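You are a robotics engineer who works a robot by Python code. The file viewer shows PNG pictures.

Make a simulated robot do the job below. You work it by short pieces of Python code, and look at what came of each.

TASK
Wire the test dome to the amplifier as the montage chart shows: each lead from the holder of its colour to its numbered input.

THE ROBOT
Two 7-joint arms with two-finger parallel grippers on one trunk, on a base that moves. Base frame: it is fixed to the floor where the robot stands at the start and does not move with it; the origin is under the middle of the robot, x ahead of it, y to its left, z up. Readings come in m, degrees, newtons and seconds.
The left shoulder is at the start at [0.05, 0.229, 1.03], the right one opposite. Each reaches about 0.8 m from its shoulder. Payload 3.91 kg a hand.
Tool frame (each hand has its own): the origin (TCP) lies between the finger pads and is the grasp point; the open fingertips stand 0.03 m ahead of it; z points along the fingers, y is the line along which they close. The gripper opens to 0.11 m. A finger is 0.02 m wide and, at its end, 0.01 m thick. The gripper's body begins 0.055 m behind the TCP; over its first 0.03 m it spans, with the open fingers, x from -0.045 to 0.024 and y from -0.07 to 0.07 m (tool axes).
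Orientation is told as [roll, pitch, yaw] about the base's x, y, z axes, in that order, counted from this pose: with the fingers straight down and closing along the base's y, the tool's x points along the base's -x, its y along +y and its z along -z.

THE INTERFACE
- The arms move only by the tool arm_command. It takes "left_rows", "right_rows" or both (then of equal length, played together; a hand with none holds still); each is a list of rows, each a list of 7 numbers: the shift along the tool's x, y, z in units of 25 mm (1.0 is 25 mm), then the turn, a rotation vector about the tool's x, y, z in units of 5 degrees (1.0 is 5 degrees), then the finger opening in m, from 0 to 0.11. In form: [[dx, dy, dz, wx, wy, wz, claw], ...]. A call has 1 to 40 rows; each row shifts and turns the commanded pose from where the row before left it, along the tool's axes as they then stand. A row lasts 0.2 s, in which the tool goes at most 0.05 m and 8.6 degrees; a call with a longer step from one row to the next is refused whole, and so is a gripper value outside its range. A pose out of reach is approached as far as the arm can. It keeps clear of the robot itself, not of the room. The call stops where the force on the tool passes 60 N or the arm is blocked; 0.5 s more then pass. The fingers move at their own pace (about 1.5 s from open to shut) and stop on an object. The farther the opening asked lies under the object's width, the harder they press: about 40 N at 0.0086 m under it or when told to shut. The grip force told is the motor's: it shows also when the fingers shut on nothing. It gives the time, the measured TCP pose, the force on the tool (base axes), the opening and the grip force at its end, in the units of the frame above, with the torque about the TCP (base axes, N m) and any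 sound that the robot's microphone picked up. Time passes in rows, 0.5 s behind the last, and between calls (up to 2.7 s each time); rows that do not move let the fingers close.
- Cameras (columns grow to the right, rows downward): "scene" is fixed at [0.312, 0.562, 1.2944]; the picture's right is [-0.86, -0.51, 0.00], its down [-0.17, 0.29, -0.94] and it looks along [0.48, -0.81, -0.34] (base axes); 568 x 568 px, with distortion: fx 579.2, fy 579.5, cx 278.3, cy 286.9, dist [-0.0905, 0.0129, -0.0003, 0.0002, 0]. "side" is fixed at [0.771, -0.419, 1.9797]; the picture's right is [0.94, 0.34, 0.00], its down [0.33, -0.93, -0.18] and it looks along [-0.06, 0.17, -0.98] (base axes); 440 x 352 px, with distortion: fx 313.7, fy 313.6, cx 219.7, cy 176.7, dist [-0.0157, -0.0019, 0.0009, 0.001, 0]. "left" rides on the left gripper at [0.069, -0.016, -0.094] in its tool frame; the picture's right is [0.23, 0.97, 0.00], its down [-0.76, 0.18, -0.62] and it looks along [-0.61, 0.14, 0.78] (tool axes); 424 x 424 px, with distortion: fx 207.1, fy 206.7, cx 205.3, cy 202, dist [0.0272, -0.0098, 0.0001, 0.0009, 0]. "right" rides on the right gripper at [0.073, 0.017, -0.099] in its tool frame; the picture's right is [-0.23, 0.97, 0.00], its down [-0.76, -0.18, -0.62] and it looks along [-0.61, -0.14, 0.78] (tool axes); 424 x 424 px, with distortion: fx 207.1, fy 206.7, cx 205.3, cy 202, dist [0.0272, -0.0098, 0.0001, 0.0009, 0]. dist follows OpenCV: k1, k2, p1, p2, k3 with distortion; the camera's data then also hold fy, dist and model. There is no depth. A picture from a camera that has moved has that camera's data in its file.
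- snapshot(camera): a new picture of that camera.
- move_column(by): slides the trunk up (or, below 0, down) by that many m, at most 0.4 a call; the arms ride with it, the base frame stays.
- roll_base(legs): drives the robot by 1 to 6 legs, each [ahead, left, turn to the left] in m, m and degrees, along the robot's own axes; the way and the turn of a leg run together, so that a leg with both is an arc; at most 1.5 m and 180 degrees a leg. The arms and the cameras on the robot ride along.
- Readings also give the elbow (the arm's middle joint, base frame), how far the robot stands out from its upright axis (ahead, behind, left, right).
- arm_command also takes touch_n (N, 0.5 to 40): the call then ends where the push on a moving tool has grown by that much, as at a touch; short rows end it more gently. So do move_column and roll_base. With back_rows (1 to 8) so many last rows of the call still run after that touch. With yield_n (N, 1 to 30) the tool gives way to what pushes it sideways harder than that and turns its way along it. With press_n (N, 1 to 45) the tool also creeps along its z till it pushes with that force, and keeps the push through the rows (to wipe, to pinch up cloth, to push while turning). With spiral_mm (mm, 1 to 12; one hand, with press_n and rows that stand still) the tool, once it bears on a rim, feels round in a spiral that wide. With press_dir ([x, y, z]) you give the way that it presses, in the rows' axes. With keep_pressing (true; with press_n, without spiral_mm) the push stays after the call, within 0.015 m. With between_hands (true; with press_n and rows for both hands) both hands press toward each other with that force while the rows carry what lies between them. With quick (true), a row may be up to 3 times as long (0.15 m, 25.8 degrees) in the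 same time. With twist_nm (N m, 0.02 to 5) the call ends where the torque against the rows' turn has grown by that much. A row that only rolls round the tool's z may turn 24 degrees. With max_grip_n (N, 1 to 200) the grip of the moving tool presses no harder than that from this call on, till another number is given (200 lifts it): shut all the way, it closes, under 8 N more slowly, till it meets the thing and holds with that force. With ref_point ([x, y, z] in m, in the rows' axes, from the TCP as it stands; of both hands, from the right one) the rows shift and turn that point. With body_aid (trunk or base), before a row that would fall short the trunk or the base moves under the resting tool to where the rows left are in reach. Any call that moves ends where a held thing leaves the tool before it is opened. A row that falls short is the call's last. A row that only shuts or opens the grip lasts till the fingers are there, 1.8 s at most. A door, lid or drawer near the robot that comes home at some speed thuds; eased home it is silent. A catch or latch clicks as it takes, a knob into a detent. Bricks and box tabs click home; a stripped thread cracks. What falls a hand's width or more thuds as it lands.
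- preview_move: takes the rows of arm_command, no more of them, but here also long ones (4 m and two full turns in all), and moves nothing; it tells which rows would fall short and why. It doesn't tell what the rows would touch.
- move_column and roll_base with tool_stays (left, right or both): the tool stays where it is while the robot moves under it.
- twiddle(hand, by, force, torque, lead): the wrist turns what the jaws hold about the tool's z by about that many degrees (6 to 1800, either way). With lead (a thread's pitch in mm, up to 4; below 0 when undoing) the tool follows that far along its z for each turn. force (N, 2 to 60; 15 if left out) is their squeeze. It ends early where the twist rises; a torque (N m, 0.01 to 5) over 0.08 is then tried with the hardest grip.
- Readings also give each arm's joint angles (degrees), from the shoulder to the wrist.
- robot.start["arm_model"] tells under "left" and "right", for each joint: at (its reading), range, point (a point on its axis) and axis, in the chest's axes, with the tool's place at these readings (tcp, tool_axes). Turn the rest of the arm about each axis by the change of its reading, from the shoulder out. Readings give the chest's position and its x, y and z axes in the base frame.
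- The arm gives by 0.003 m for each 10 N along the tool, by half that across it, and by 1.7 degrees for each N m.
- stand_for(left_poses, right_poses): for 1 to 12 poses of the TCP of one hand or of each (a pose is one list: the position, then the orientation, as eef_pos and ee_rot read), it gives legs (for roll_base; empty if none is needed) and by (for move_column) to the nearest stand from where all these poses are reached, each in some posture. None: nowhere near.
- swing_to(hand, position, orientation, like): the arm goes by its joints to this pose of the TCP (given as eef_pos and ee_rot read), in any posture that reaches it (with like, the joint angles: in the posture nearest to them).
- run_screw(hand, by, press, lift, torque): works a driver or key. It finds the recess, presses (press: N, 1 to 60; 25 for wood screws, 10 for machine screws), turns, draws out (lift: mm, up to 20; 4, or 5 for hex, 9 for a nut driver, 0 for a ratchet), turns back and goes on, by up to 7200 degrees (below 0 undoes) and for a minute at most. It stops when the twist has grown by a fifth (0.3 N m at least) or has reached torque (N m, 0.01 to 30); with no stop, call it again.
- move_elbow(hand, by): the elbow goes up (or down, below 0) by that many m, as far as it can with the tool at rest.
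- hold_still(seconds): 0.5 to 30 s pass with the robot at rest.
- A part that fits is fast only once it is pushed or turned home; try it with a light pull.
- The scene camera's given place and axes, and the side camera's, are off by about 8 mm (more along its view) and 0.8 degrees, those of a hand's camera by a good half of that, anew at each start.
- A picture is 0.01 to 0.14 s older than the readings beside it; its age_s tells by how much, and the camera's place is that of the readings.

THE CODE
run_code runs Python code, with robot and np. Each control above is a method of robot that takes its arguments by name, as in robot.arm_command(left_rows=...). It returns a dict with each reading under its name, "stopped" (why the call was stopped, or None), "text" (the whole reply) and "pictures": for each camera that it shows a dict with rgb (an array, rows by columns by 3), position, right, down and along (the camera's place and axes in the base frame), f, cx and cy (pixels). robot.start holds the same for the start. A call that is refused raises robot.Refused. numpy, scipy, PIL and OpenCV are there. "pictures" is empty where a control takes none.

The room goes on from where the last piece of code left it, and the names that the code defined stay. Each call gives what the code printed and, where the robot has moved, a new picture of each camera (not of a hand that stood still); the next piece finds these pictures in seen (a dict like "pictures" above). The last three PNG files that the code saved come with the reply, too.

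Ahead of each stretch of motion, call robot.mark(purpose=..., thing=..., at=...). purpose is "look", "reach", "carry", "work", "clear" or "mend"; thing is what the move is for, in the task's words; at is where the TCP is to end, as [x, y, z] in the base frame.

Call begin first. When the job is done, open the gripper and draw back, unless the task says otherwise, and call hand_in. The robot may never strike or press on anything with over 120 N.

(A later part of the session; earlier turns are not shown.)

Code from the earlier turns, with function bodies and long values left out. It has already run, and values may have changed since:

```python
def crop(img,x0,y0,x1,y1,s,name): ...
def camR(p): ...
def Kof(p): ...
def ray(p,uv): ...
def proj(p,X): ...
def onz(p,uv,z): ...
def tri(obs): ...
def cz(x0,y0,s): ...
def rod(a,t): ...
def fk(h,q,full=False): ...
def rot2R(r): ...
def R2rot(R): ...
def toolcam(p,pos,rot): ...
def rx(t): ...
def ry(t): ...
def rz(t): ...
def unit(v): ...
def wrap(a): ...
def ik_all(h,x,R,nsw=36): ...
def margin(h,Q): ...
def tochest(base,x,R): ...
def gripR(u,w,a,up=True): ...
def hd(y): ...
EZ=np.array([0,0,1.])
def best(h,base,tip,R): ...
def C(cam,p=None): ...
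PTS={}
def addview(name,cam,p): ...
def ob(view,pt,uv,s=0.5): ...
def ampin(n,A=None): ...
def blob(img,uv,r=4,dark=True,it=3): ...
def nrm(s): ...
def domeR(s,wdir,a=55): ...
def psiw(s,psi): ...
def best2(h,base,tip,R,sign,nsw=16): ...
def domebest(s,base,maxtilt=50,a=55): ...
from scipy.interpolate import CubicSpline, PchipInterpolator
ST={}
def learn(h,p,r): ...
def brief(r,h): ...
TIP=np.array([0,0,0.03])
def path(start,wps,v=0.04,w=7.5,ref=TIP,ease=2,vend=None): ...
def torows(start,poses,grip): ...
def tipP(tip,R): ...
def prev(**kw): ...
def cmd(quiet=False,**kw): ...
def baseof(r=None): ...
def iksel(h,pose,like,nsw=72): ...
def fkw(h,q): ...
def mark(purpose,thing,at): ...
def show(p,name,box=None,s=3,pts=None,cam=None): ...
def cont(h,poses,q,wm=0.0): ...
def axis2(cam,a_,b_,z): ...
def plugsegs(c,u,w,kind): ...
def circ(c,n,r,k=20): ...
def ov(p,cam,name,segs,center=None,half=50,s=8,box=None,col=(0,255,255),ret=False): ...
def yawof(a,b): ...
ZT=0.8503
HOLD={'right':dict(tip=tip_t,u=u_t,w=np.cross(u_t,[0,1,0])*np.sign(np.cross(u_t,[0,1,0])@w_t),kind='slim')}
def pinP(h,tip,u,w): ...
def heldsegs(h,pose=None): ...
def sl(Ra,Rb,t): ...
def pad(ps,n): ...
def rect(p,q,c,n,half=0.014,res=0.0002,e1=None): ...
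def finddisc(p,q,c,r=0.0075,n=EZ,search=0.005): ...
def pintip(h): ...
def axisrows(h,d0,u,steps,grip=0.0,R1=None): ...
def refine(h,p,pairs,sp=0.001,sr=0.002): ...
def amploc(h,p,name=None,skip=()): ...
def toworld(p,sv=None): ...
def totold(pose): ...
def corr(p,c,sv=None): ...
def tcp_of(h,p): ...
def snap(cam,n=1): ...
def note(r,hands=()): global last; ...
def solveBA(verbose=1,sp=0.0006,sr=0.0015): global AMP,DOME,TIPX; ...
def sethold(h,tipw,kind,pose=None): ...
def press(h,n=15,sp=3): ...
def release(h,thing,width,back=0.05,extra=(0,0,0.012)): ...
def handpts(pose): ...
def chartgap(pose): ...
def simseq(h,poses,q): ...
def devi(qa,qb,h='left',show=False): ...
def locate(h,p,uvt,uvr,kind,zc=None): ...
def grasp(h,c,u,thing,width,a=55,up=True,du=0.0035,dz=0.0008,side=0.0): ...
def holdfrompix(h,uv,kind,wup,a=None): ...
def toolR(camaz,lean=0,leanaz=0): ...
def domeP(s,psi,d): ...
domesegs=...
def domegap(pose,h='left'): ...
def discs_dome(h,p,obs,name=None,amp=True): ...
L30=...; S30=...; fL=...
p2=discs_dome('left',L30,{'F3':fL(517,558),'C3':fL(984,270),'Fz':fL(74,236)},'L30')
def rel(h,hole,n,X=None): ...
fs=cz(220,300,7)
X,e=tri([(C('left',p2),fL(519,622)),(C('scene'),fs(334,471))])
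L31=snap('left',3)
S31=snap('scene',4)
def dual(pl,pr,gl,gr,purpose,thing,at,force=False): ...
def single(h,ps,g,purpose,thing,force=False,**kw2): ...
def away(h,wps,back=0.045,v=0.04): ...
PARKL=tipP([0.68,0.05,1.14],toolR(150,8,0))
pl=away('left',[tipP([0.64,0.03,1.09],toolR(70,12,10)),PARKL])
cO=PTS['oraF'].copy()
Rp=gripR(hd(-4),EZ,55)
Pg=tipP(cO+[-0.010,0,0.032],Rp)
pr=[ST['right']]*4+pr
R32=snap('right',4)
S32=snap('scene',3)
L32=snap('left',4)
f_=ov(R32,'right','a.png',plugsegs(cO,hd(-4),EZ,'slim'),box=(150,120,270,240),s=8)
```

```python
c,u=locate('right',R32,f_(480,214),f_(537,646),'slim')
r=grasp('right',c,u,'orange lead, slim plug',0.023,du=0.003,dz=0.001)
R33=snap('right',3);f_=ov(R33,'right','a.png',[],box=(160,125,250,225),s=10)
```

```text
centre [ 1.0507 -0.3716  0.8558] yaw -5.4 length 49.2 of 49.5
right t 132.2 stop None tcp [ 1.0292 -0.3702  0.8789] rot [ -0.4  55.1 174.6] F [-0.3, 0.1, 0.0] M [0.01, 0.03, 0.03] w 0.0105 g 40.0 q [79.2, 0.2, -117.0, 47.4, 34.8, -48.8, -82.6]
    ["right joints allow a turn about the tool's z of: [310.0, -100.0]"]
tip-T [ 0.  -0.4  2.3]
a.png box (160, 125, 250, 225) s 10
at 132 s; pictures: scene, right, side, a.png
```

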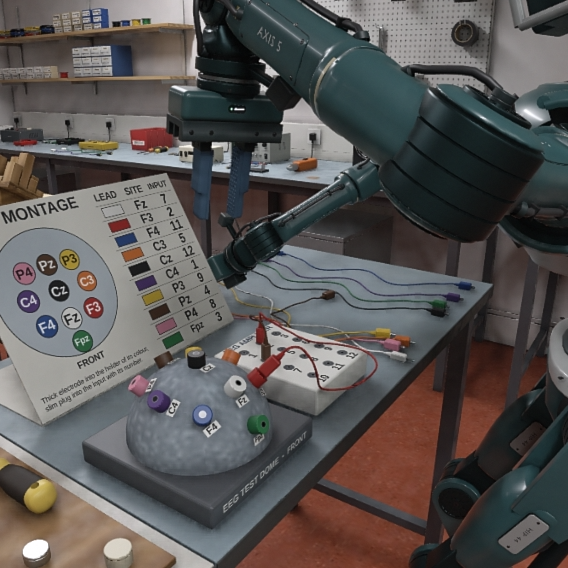

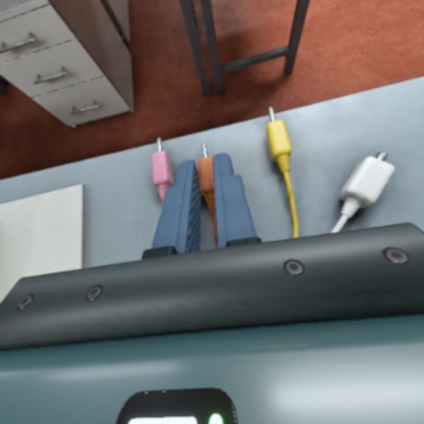

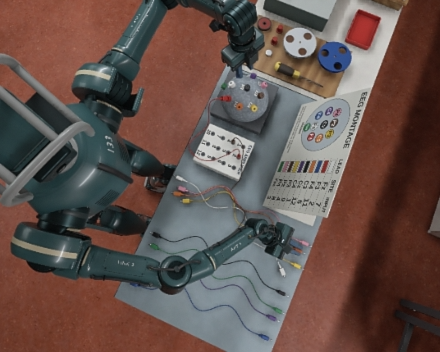

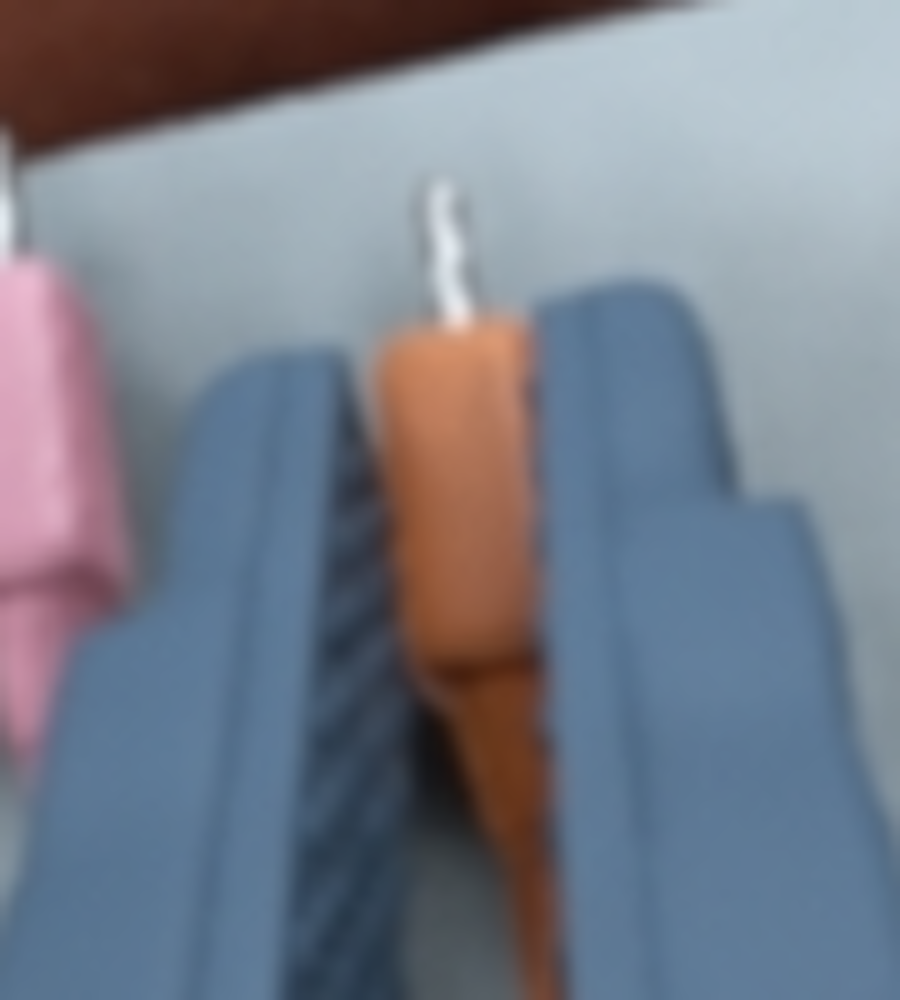

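```python
def griph(h,r):
    x,R=ST[h];z1=(x+R@TIP)[2];z2=(np.array(r[h+'_eef_pos'])+rot2R(r[h+'_ee_rot'])@TIP)[2];print('tip heights',round((z1-ZT)*1000,1),round((z2-ZT)*1000,1));return 0.65*z1+0.35*z2-ZT
hh=griph('right',r)
holdfrompix('right',f_(440,178),'slim',0.0055-hh)
def carry_amp(n,waz,mid,hover=0.009,v=0.038):
    Pe=pinP('right',ampin(n)+[0,0,hover],-EZ,hd(waz));x,Ra=ST['right'];T0=x+Ra@TIP;Rb=Pe[1]
    wr=[tipP(T0+[-0.008,-0.002,0.04],Ra)]+[tipP(p,sl(Ra,Rb,t)) for p,t in mid]+[pinP('right',ampin(n)+0.004*hd(waz)+[0,0,0.055],-EZ,hd(waz)),Pe]
    return path(ST['right'],wr,v=v,w=7.5)
ps=carry_amp(5,-95,[([0.93,-0.385,0.99],0.22),([0.80,-0.33,1.04],0.6),([0.725,-0.21,1.02],0.92)])
r=single('right',ps,0.0,'carry','orange lead, slim plug to input 5')
def lookamp(n,name,skip=()):
    global RR,SS,LL
    RR=snap('right',4);SS=snap('scene',4);LL=snap('left',3);p2=amploc('right',RR,name,skip);print(rel('right',ampin(n),EZ))
    fR=ov(p2,'right','a.png',circ(ampin(n),EZ,0.008)+heldsegs('right')[-2:],box=(130,70,290,230),s=6)
    fS=ov(SS,'scene','b.png',heldsegs('right')+circ(ampin(n),EZ,0.008),center=ampin(n)+[0,0,0.02],half=45,s=11)
    fL=ov(LL,'left','c.png',heldsegs('right')[-2:],box=(0,20,200,210),s=5);return p2,fR,fS,fL
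p2,fR,fS,fL=lookamp(5,'R34')
```

```text
tip heights 11.5 10.2
hold tip [ 9.2  0.1 52.8] along 24.0 up -5.5 u [ 0.5723 -0.      0.82  ]
rows 22 chart 0.04
preview: every row is in reach
right t 137.1 stop None tcp [ 0.7032 -0.1545  0.9487] rot [  0.  -34.7  84.9] F [0.2, 0.4, 0.1] M [0.02, -0.01, -0.01] w 0.0105 g 40.5 q [74.4, 1.8, -87.4, 90.6, 69.0, -57.8, 9.6]
    ["right joints allow a turn about the tool's z of: [190.0, -180.0]"]
discs [3, 6, 7, 8, 10, 11, 12] corr mm [0.6 0.2 0.8] [-0.02  0.    0.02] rms 0.07
side 1.2 up(w) -1.0 height 4.5, tilt 0.2
a.png box (130, 70, 290, 230) s 6
b.png box (236, 291, 326, 381) s 11
c.png box (0, 20, 200, 210) s 5
at 137 s; pictures: scene, right, side, a.png, b.png, c.png
```

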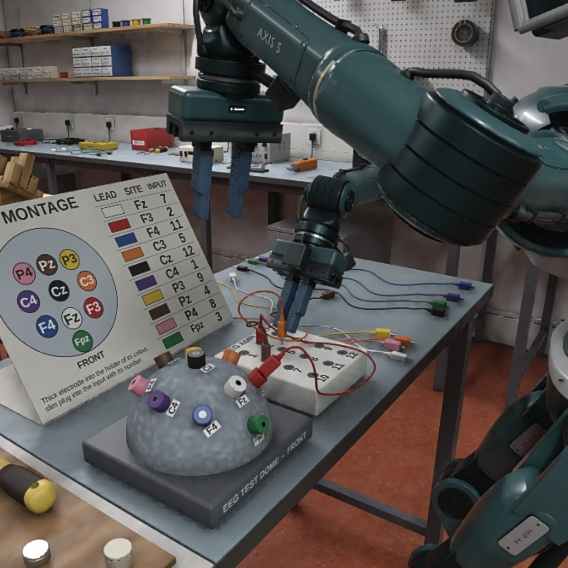

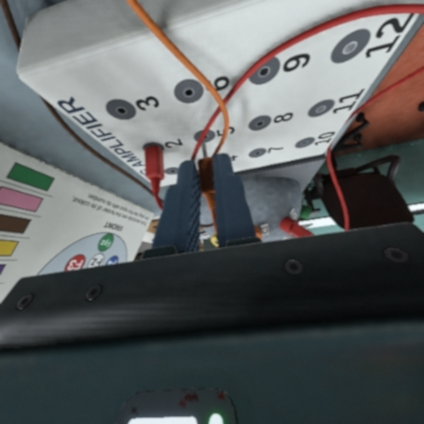

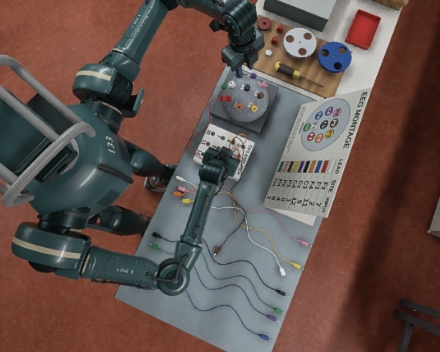

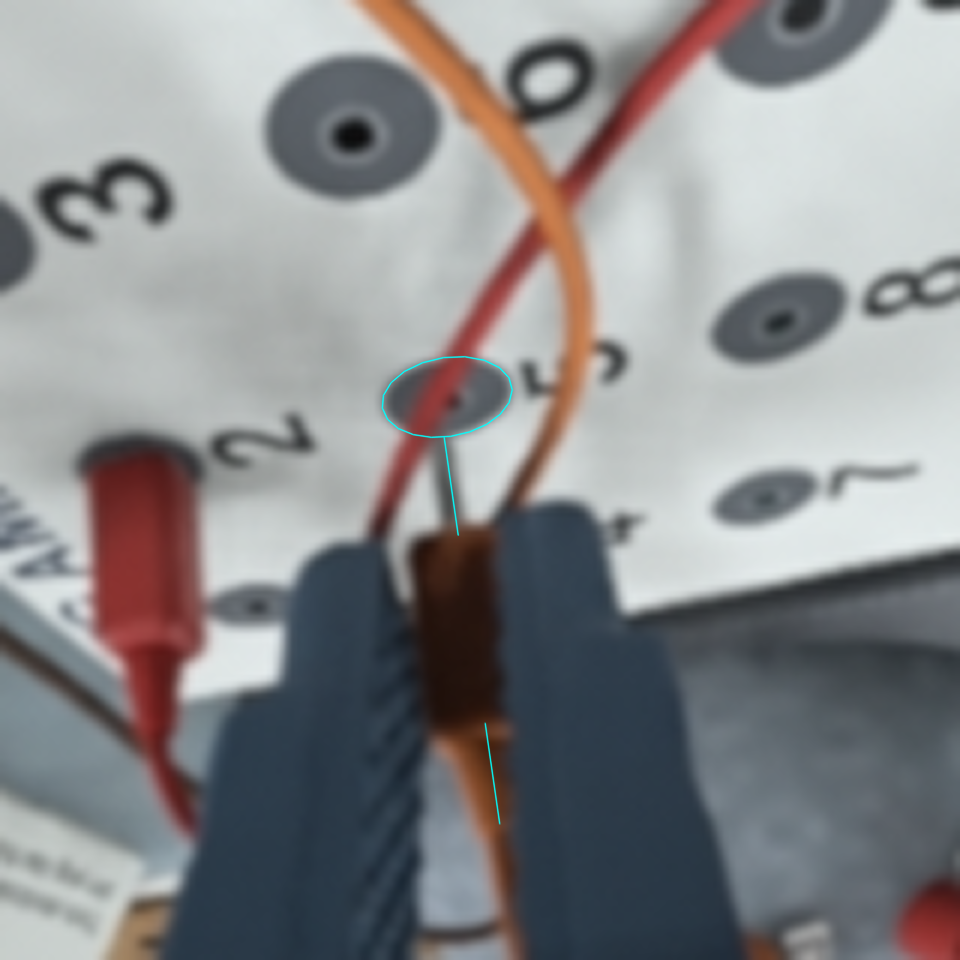

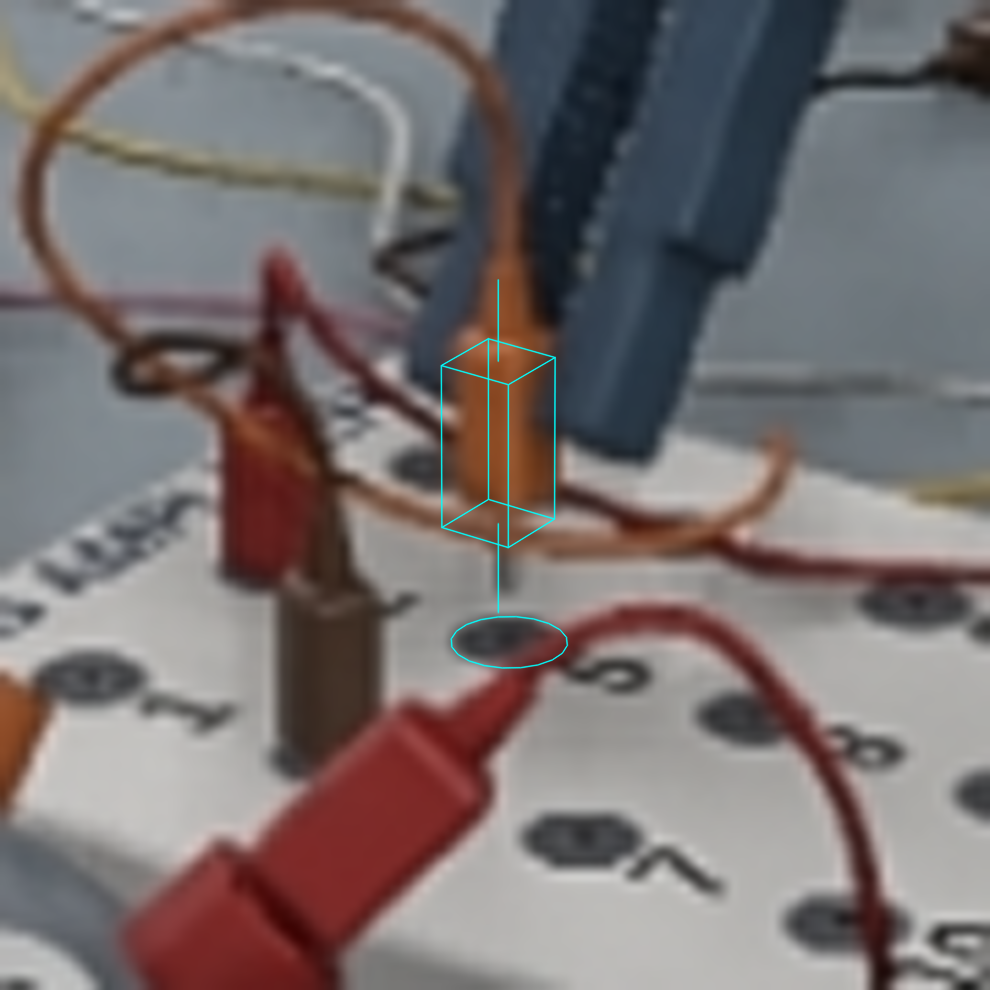

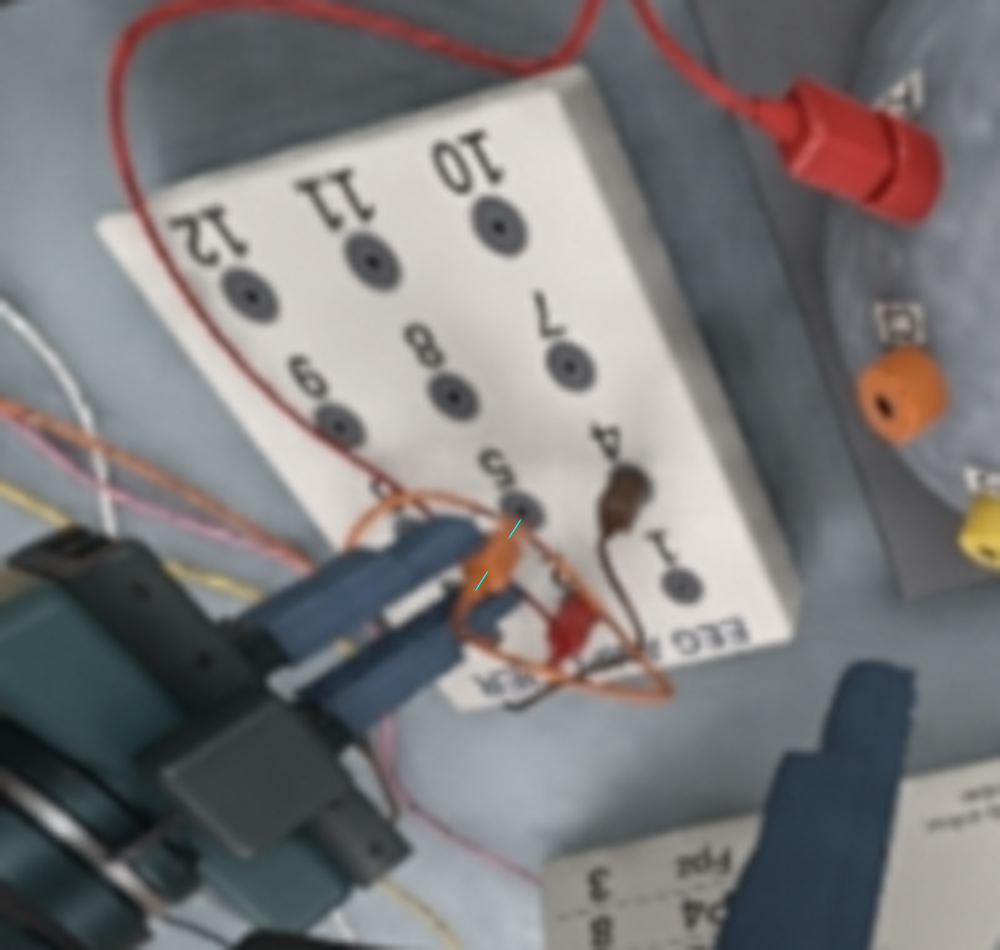

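```python
cR=C('right',p2);cS=C('scene');pL=amploc('left',LL);cL=C('left',pL)
X,e=tri([(cR,(203.5,142.3)),(cS,fS(503,594))]);print('pin',e,rel('right',ampin(5),EZ,X),(X-ampin(5))*1000)
def curve3(qa,A,qb,B):
    """points A (few) in camera qa against polyline B in camera qb"""
    B=np.array(B,float);t=np.r_[0,np.cumsum(np.linalg.norm(np.diff(B,axis=0),axis=1))];Bs=CubicSpline(t,B)(np.linspace(0,t[-1],150));out=[]
    for a in A:
        c=[tri([(qa,a),(qb,b)]) for b in Bs];i=int(np.argmin([k[1][0] for k in c]));out.append(c[i][0]);print('  ',((c[i][0]-REF)*1000).round(1),c[i][1][0],i)
    return np.array(out)
REF=ampin(5)
oL=[fL(*p) for p in [(668,690),(620,630),(575,577),(535,537),(490,507),(440,493),(400,497),(365,518),(350,545)]]
oS=[fS(*p) for p in [(130,345),(230,420),(330,478),(420,517),(500,537),(580,547),(680,540),(750,505),(785,440)]]
oR=[fR(*p) for p in [(515,495),(555,425),(582,340),(575,240),(530,150),(450,65),(380,0)]]
print('orange L/S');curve3(cS,oS,cL,oL)
print('orange R/L');curve3(cR,oR,cL,oL)
rR=[fR(*p) for p in [(380,530),(415,440),(455,365),(510,275),(570,190),(640,95),(730,5)]]
rS=[fS(*p) for p in [(290,295),(370,385),(450,435),(560,490),(640,525),(760,560),(900,570),(990,572)]]
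print('red R/S');curve3(cR,rR,cS,rS)
```

```text
discs [1, 7, 8, 10, 11, 12] corr mm [-0.2  0.2 -0.7] [ 0.   -0.05 -0.  ] rms 0.07
pin [0.0005, 0.0005] side 1.3 up(w) 1.1 height 6.1, tilt 0.2 [ 1.1929 -1.2009  6.1261]
orange L/S
   [38.9 33.7 48.3] 0.0 18
   [28.3 25.6 36.7] 0.0001 35
   [17.3 18.6 28. ] 0.0001 51
   [ 6.6 12.7 22.4] 0.0 66
   [-2.5  7.1 19.3] 0.0001 79
   [-10.5  -0.5  16.6] 0.0002 92
   [-18.2 -14.9  13.6] 0.0002 110
   [-20.6 -30.9  13. ] 0.0001 126
   [-17.1 -47.4  15.6] 0.0004 142
orange R/L
   [-6.   1.5 14.5] 0.0002 86
   [-13.1  -7.2  12.3] 0.0 99
   [-18.4 -19.   11.2] 0.0 113
   [-20.1 -32.5  10.5] 0.0002 126
   [-18.  -37.1   3.6] 0.0 126
   [-11.6 -33.2 -12.9] 0.0 112
   [ -5.4 -33.  -24.1] 0.0001 104
red R/S
   [  7.7 -10.2  21.4] 0.0002 51
   [  0.9 -16.6  15.7] 0.0001 65
   [ -5.5 -21.3  11.5] 0.0 77
   [-13.3 -26.8   7.3] 0.0001 91
   [-20.5 -31.8   4.5] 0.0001 103
   [-28.5 -38.    2.5] 0.0001 117
   [-36.6 -43.3   1.8] 0.0 130
at 137 s; pictures: none, as the robot has not moved
```

```python
x,R=ST['right'];Ht=HOLD['right']['tip']+0.8*(R.T@(X-x)-HOLD['right']['tip']);HOLD['right']['tip']=Ht;print(Ht,(Ht-TIP)@HOLD['right']['w'])
A5=ampin(5)
wr=[pinP('right',A5+[0,0,0.05],-EZ,hd(-100)),pinP('right',A5+[-0.02,0.012,0.085],-EZ,hd(-122)),pinP('right',A5+[-0.02,0.008,0.04],-EZ,hd(-138)),pinP('right',A5+[-0.008,0.003,0.014],-EZ,hd(-138)),pinP('right',A5+[0,0,0.008],-EZ,hd(-138))]
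ps=path(ST['right'],wr,v=0.022,w=6,ref=Ht,ease=1)
r=single('right',ps,0.0,'mend','orange lead, cable curled under its slim plug')
p2,fR,fS,fL=lookamp(5,'R35')
```

```text
[0.0098 0.     0.0508] -0.003851375779936706
rows 12 chart 0.176
preview: every row is in reach
right t 140.1 stop None tcp [ 0.6863 -0.1476  0.9521] rot [  0.  -35.2  42.1] F [-0.2, 0.5, 0.1] M [0.04, 0.03, -0.01] w 0.0105 g 39.9 q [76.4, -7.8, -92.6, 95.4, 43.7, -77.0, 69.8]
    ["right joints allow a turn about the tool's z of: [140.0, -210.0]"]
discs [3, 5, 6, 7, 8, 10, 11] corr mm [-0.1  0.7  2. ] [-0.07  0.   -0.08] rms 0.08
side 0.8 up(w) -0.5 height 9.5, tilt 0.4
a.png box (130, 70, 290, 230) s 6
b.png box (236, 291, 326, 381) s 11
c.png box (0, 20, 200, 210) s 5
at 140 s; pictures: scene, right, side, a.png, b.png, c.png
```

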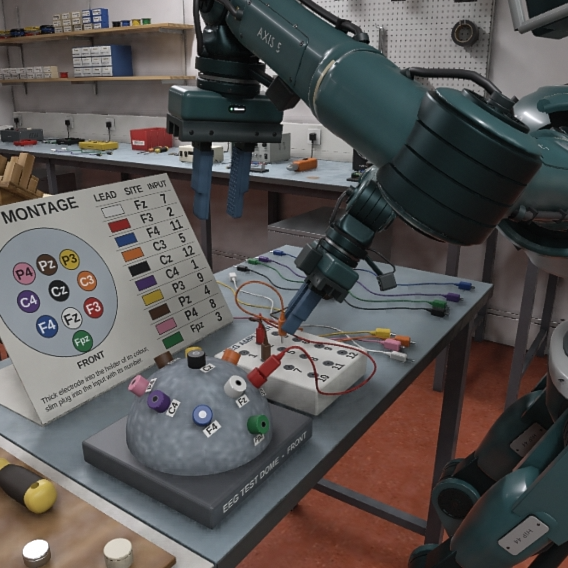

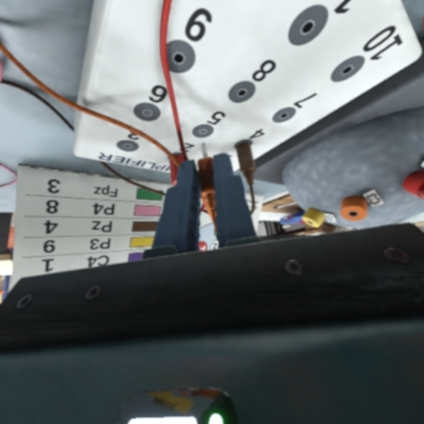

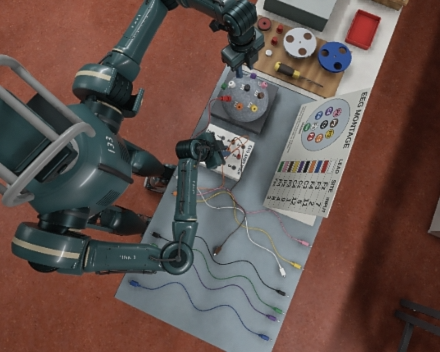

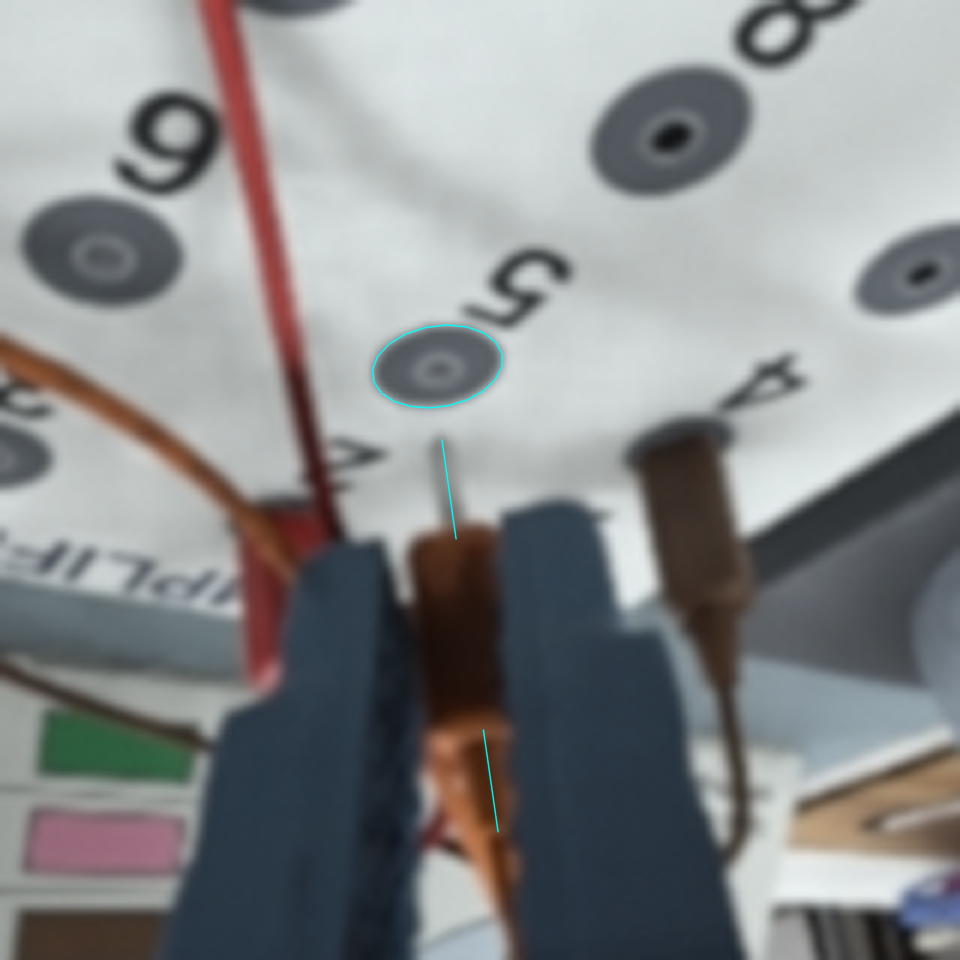

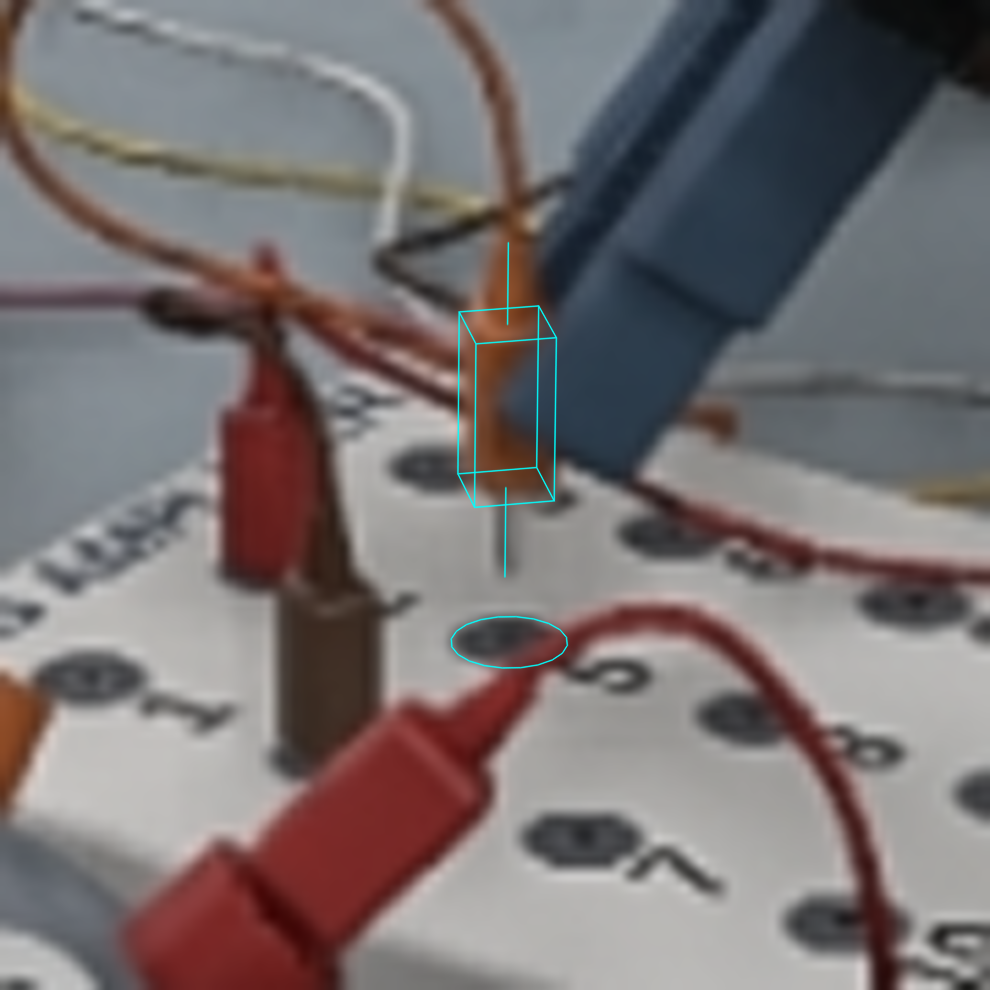

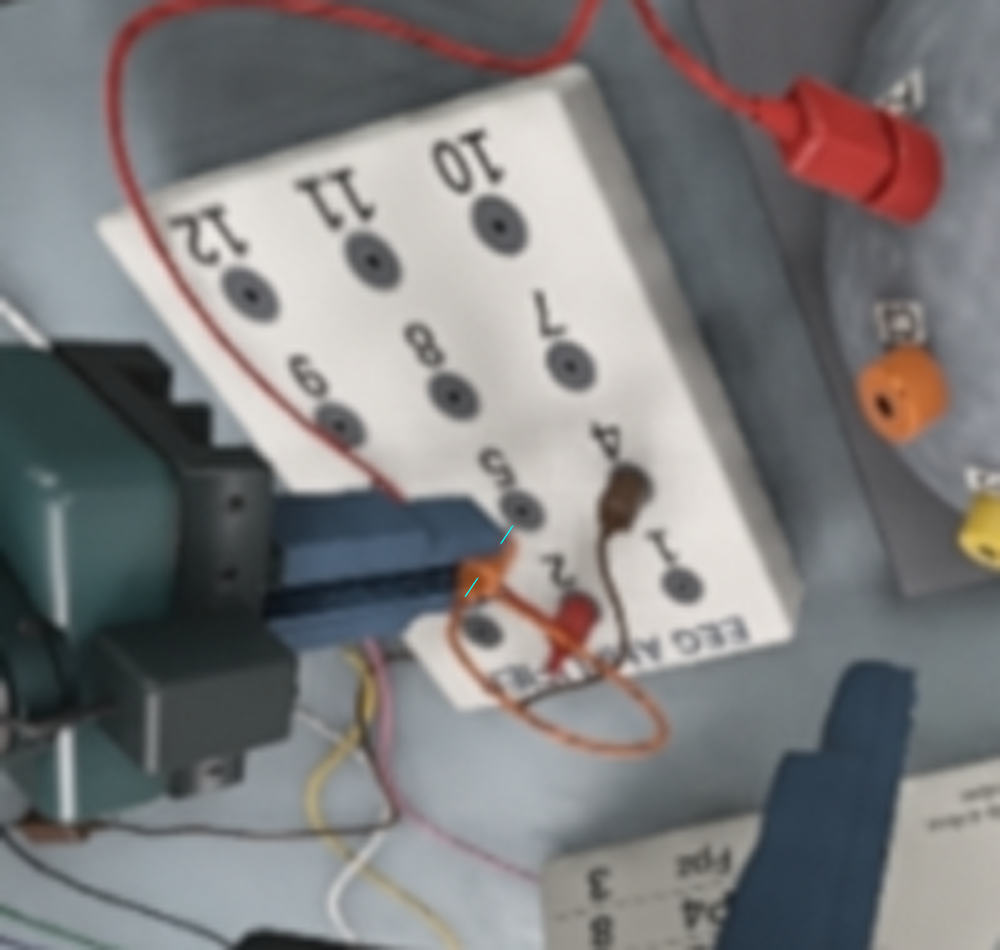

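```python
import inspect
p2,fR,fS,fL=lookamp(5,None)
show(SS,'c.png',s=2)
print(ST['right'],HOLD['right'])
```

```text
discs [3, 5, 6, 7, 8, 10, 11] corr mm [-0.1  0.7  2. ] [-0.07  0.   -0.08] rms 0.08
side 0.8 up(w) -0.5 height 9.5, tilt 0.4
a.png box (130, 70, 290, 230) s 6
b.png box (236, 291, 326, 381) s 11
c.png box (0, 20, 200, 210) s 5
(array([ 0.6882, -0.1466,  0.9523]), array([[-0.6056, -0.6701,  0.4293],
       [-0.5477,  0.7423,  0.386 ],
       [-0.5773, -0.0013, -0.8165]])) {'tip': array([0.0098, 0.    , 0.0508]), 'u': array([ 0.5723, -0.    ,  0.82  ]), 'w': array([ 0.82  , -0.    , -0.5723]), 'kind': 'slim'}
at 140 s; pictures: a.png, b.png, c.png
```

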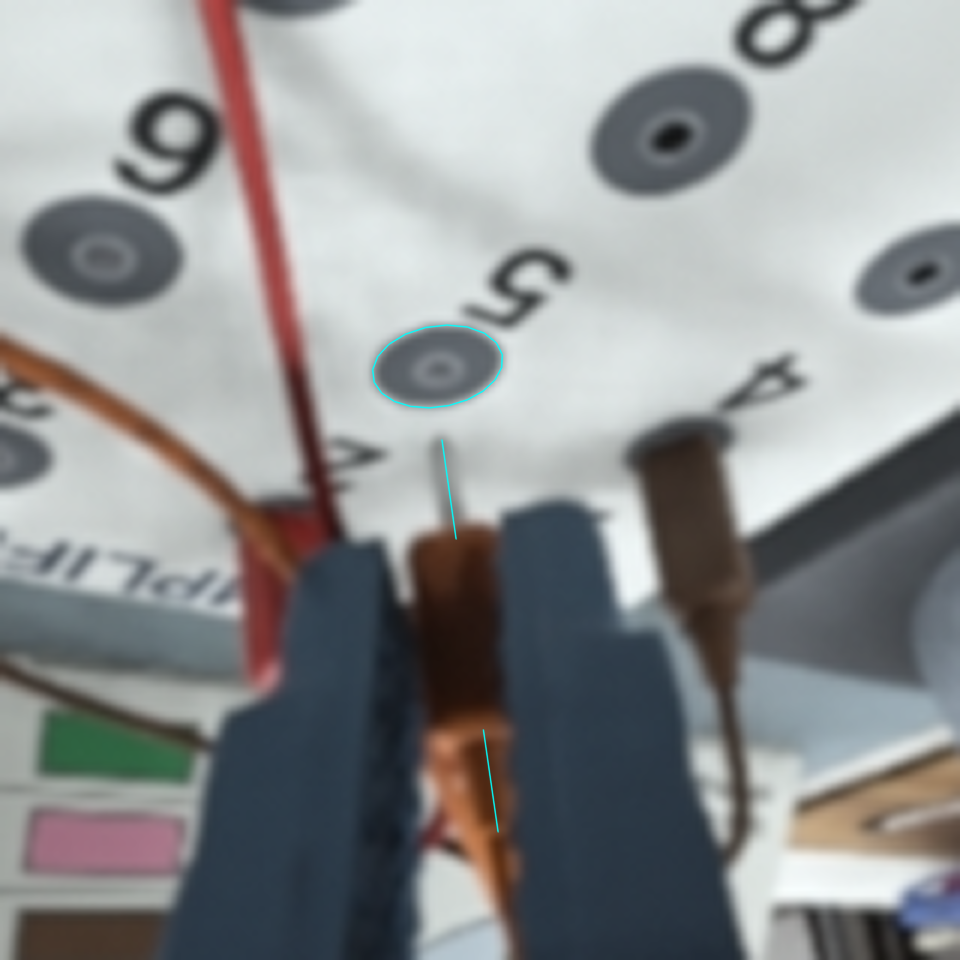

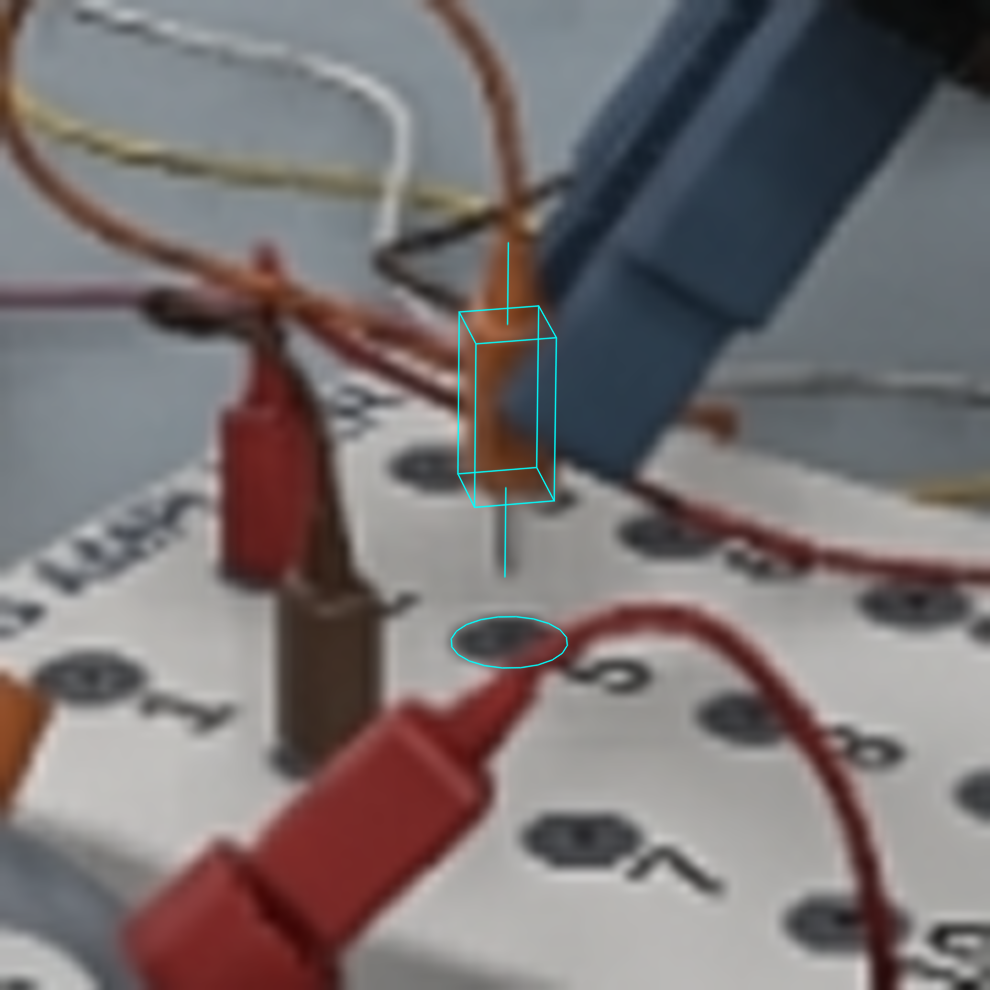

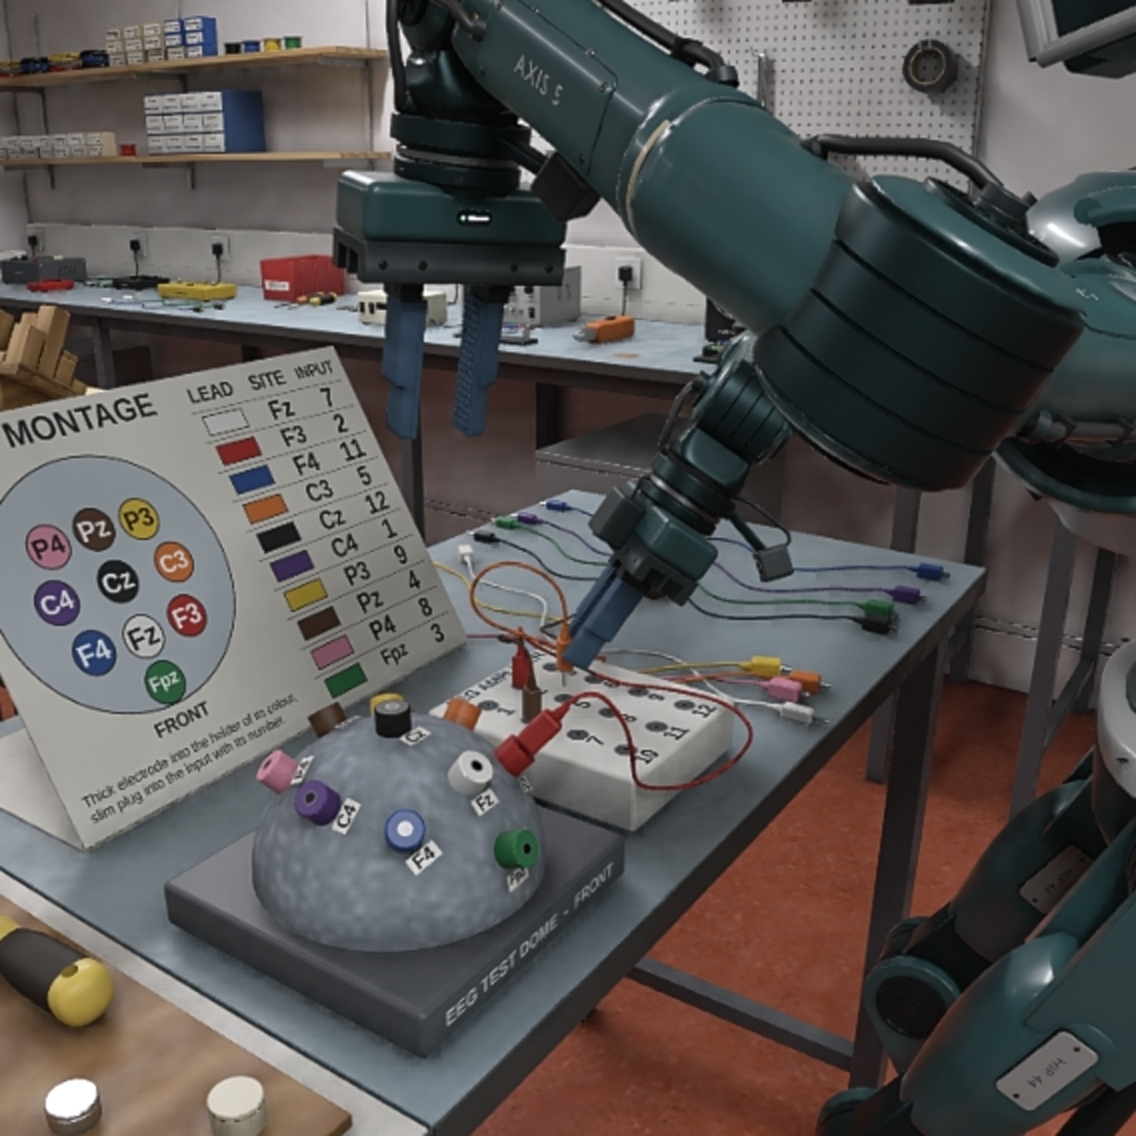

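```python
mark('work','orange lead: slim plug into input 5',ST['right'][0]+[0,0,-0.024])
r=press('right',15,3)
print(rel('right',ampin(5),EZ))
```

```text
right t 144.8 stop stopped in row 2 (right hand): it sank and bears again, or is held from two sides; the commanded pose is now the measured one tcp [ 0.6869 -0.1462  0.9287] rot [ -0.5 -36.5  41.8] F [-0.7, -1.2, 0.6] M [0.0, 0.09, 0.03] w 0.0105 g 40.4 q [73.6, -7.9, -95.1, 94.7, 39.0, -75.6, 71.7]
    ["right joints allow a turn about the tool's z of: [140.0, -270.0]", 'the right tool went since the first touch: [-0.0008, -0.0002, -0.0058]', 'heard: snap', 'stopped in row 2 (right hand): it sank and bears again, or is held from two sides; the commanded pose is now the measured one']
side 0.1 up(w) -0.7 height -13.6, tilt 1.6
at 145 s; pictures: scene, right, side
```

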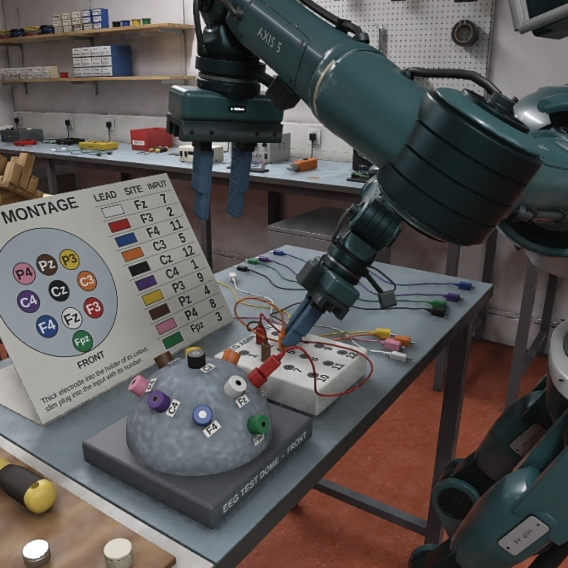

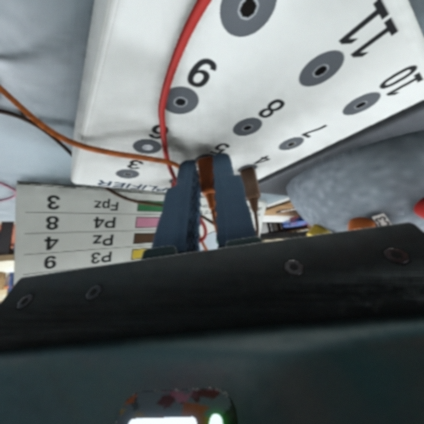

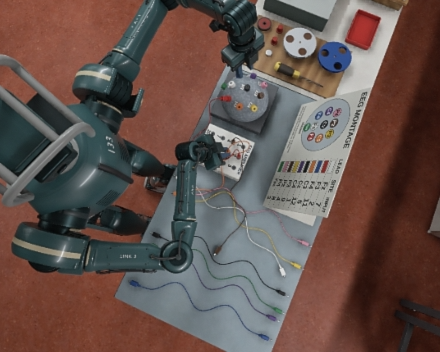

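```python
SD=snap('side',5);SS=snap('scene',4)
show(SD,'a.png',box=(140,110,330,350),s=5)
show(SS,'b.png',box=(220,230,480,440),s=4)
print(ST['left'],ST['left'][0]+ST['left'][1]@TIP)
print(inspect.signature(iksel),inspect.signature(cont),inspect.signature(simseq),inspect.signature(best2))
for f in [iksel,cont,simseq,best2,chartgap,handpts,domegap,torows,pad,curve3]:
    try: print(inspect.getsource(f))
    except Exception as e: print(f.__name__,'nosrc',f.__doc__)
print(r['left_joint_angles'] if 'left_joint_angles' in r else r.keys())
```

```text
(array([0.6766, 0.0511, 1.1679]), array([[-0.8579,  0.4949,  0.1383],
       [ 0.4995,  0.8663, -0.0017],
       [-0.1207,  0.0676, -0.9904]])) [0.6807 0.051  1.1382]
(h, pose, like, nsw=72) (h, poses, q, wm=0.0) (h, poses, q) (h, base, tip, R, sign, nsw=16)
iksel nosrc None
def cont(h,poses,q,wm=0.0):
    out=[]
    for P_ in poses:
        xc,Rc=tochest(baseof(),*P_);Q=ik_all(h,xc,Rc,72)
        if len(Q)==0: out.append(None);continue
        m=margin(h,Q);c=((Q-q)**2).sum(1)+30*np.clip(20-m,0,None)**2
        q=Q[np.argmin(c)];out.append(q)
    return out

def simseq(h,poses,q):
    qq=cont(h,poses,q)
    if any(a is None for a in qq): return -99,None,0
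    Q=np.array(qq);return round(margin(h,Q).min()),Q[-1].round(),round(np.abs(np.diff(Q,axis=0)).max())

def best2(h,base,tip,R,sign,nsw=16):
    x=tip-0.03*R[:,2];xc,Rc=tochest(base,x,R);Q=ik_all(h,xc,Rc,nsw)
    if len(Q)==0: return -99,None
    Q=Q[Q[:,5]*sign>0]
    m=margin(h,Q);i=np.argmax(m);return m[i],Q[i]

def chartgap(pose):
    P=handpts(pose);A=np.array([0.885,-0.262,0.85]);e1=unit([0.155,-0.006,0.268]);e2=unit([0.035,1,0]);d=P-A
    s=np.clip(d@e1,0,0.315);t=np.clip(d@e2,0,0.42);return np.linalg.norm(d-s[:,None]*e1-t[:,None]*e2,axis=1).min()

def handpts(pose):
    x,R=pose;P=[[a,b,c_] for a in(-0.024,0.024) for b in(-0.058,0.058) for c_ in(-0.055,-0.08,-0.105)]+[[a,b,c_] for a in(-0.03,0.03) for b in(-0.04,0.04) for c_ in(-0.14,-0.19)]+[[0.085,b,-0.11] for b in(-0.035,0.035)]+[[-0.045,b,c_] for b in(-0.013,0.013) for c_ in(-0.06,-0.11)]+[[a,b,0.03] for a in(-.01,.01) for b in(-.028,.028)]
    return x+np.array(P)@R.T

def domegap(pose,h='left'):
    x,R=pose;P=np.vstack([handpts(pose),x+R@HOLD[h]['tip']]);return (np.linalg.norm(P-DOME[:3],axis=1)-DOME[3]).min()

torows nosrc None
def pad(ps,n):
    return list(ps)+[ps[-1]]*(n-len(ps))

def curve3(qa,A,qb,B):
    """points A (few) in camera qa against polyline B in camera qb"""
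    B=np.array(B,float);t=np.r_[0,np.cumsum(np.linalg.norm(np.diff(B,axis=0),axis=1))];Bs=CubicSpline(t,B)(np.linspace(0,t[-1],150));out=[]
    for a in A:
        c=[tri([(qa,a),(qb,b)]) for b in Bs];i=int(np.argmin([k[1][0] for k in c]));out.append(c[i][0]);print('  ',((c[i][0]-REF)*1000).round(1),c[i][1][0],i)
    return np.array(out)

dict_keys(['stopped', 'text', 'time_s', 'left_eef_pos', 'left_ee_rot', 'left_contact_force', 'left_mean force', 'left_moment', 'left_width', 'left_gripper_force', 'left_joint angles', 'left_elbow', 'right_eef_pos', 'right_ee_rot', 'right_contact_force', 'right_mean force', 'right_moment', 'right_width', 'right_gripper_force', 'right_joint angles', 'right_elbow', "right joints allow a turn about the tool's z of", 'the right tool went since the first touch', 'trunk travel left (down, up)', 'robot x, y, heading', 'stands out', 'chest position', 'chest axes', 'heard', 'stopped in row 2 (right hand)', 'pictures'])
at 145 s; pictures: a.png, b.png
```

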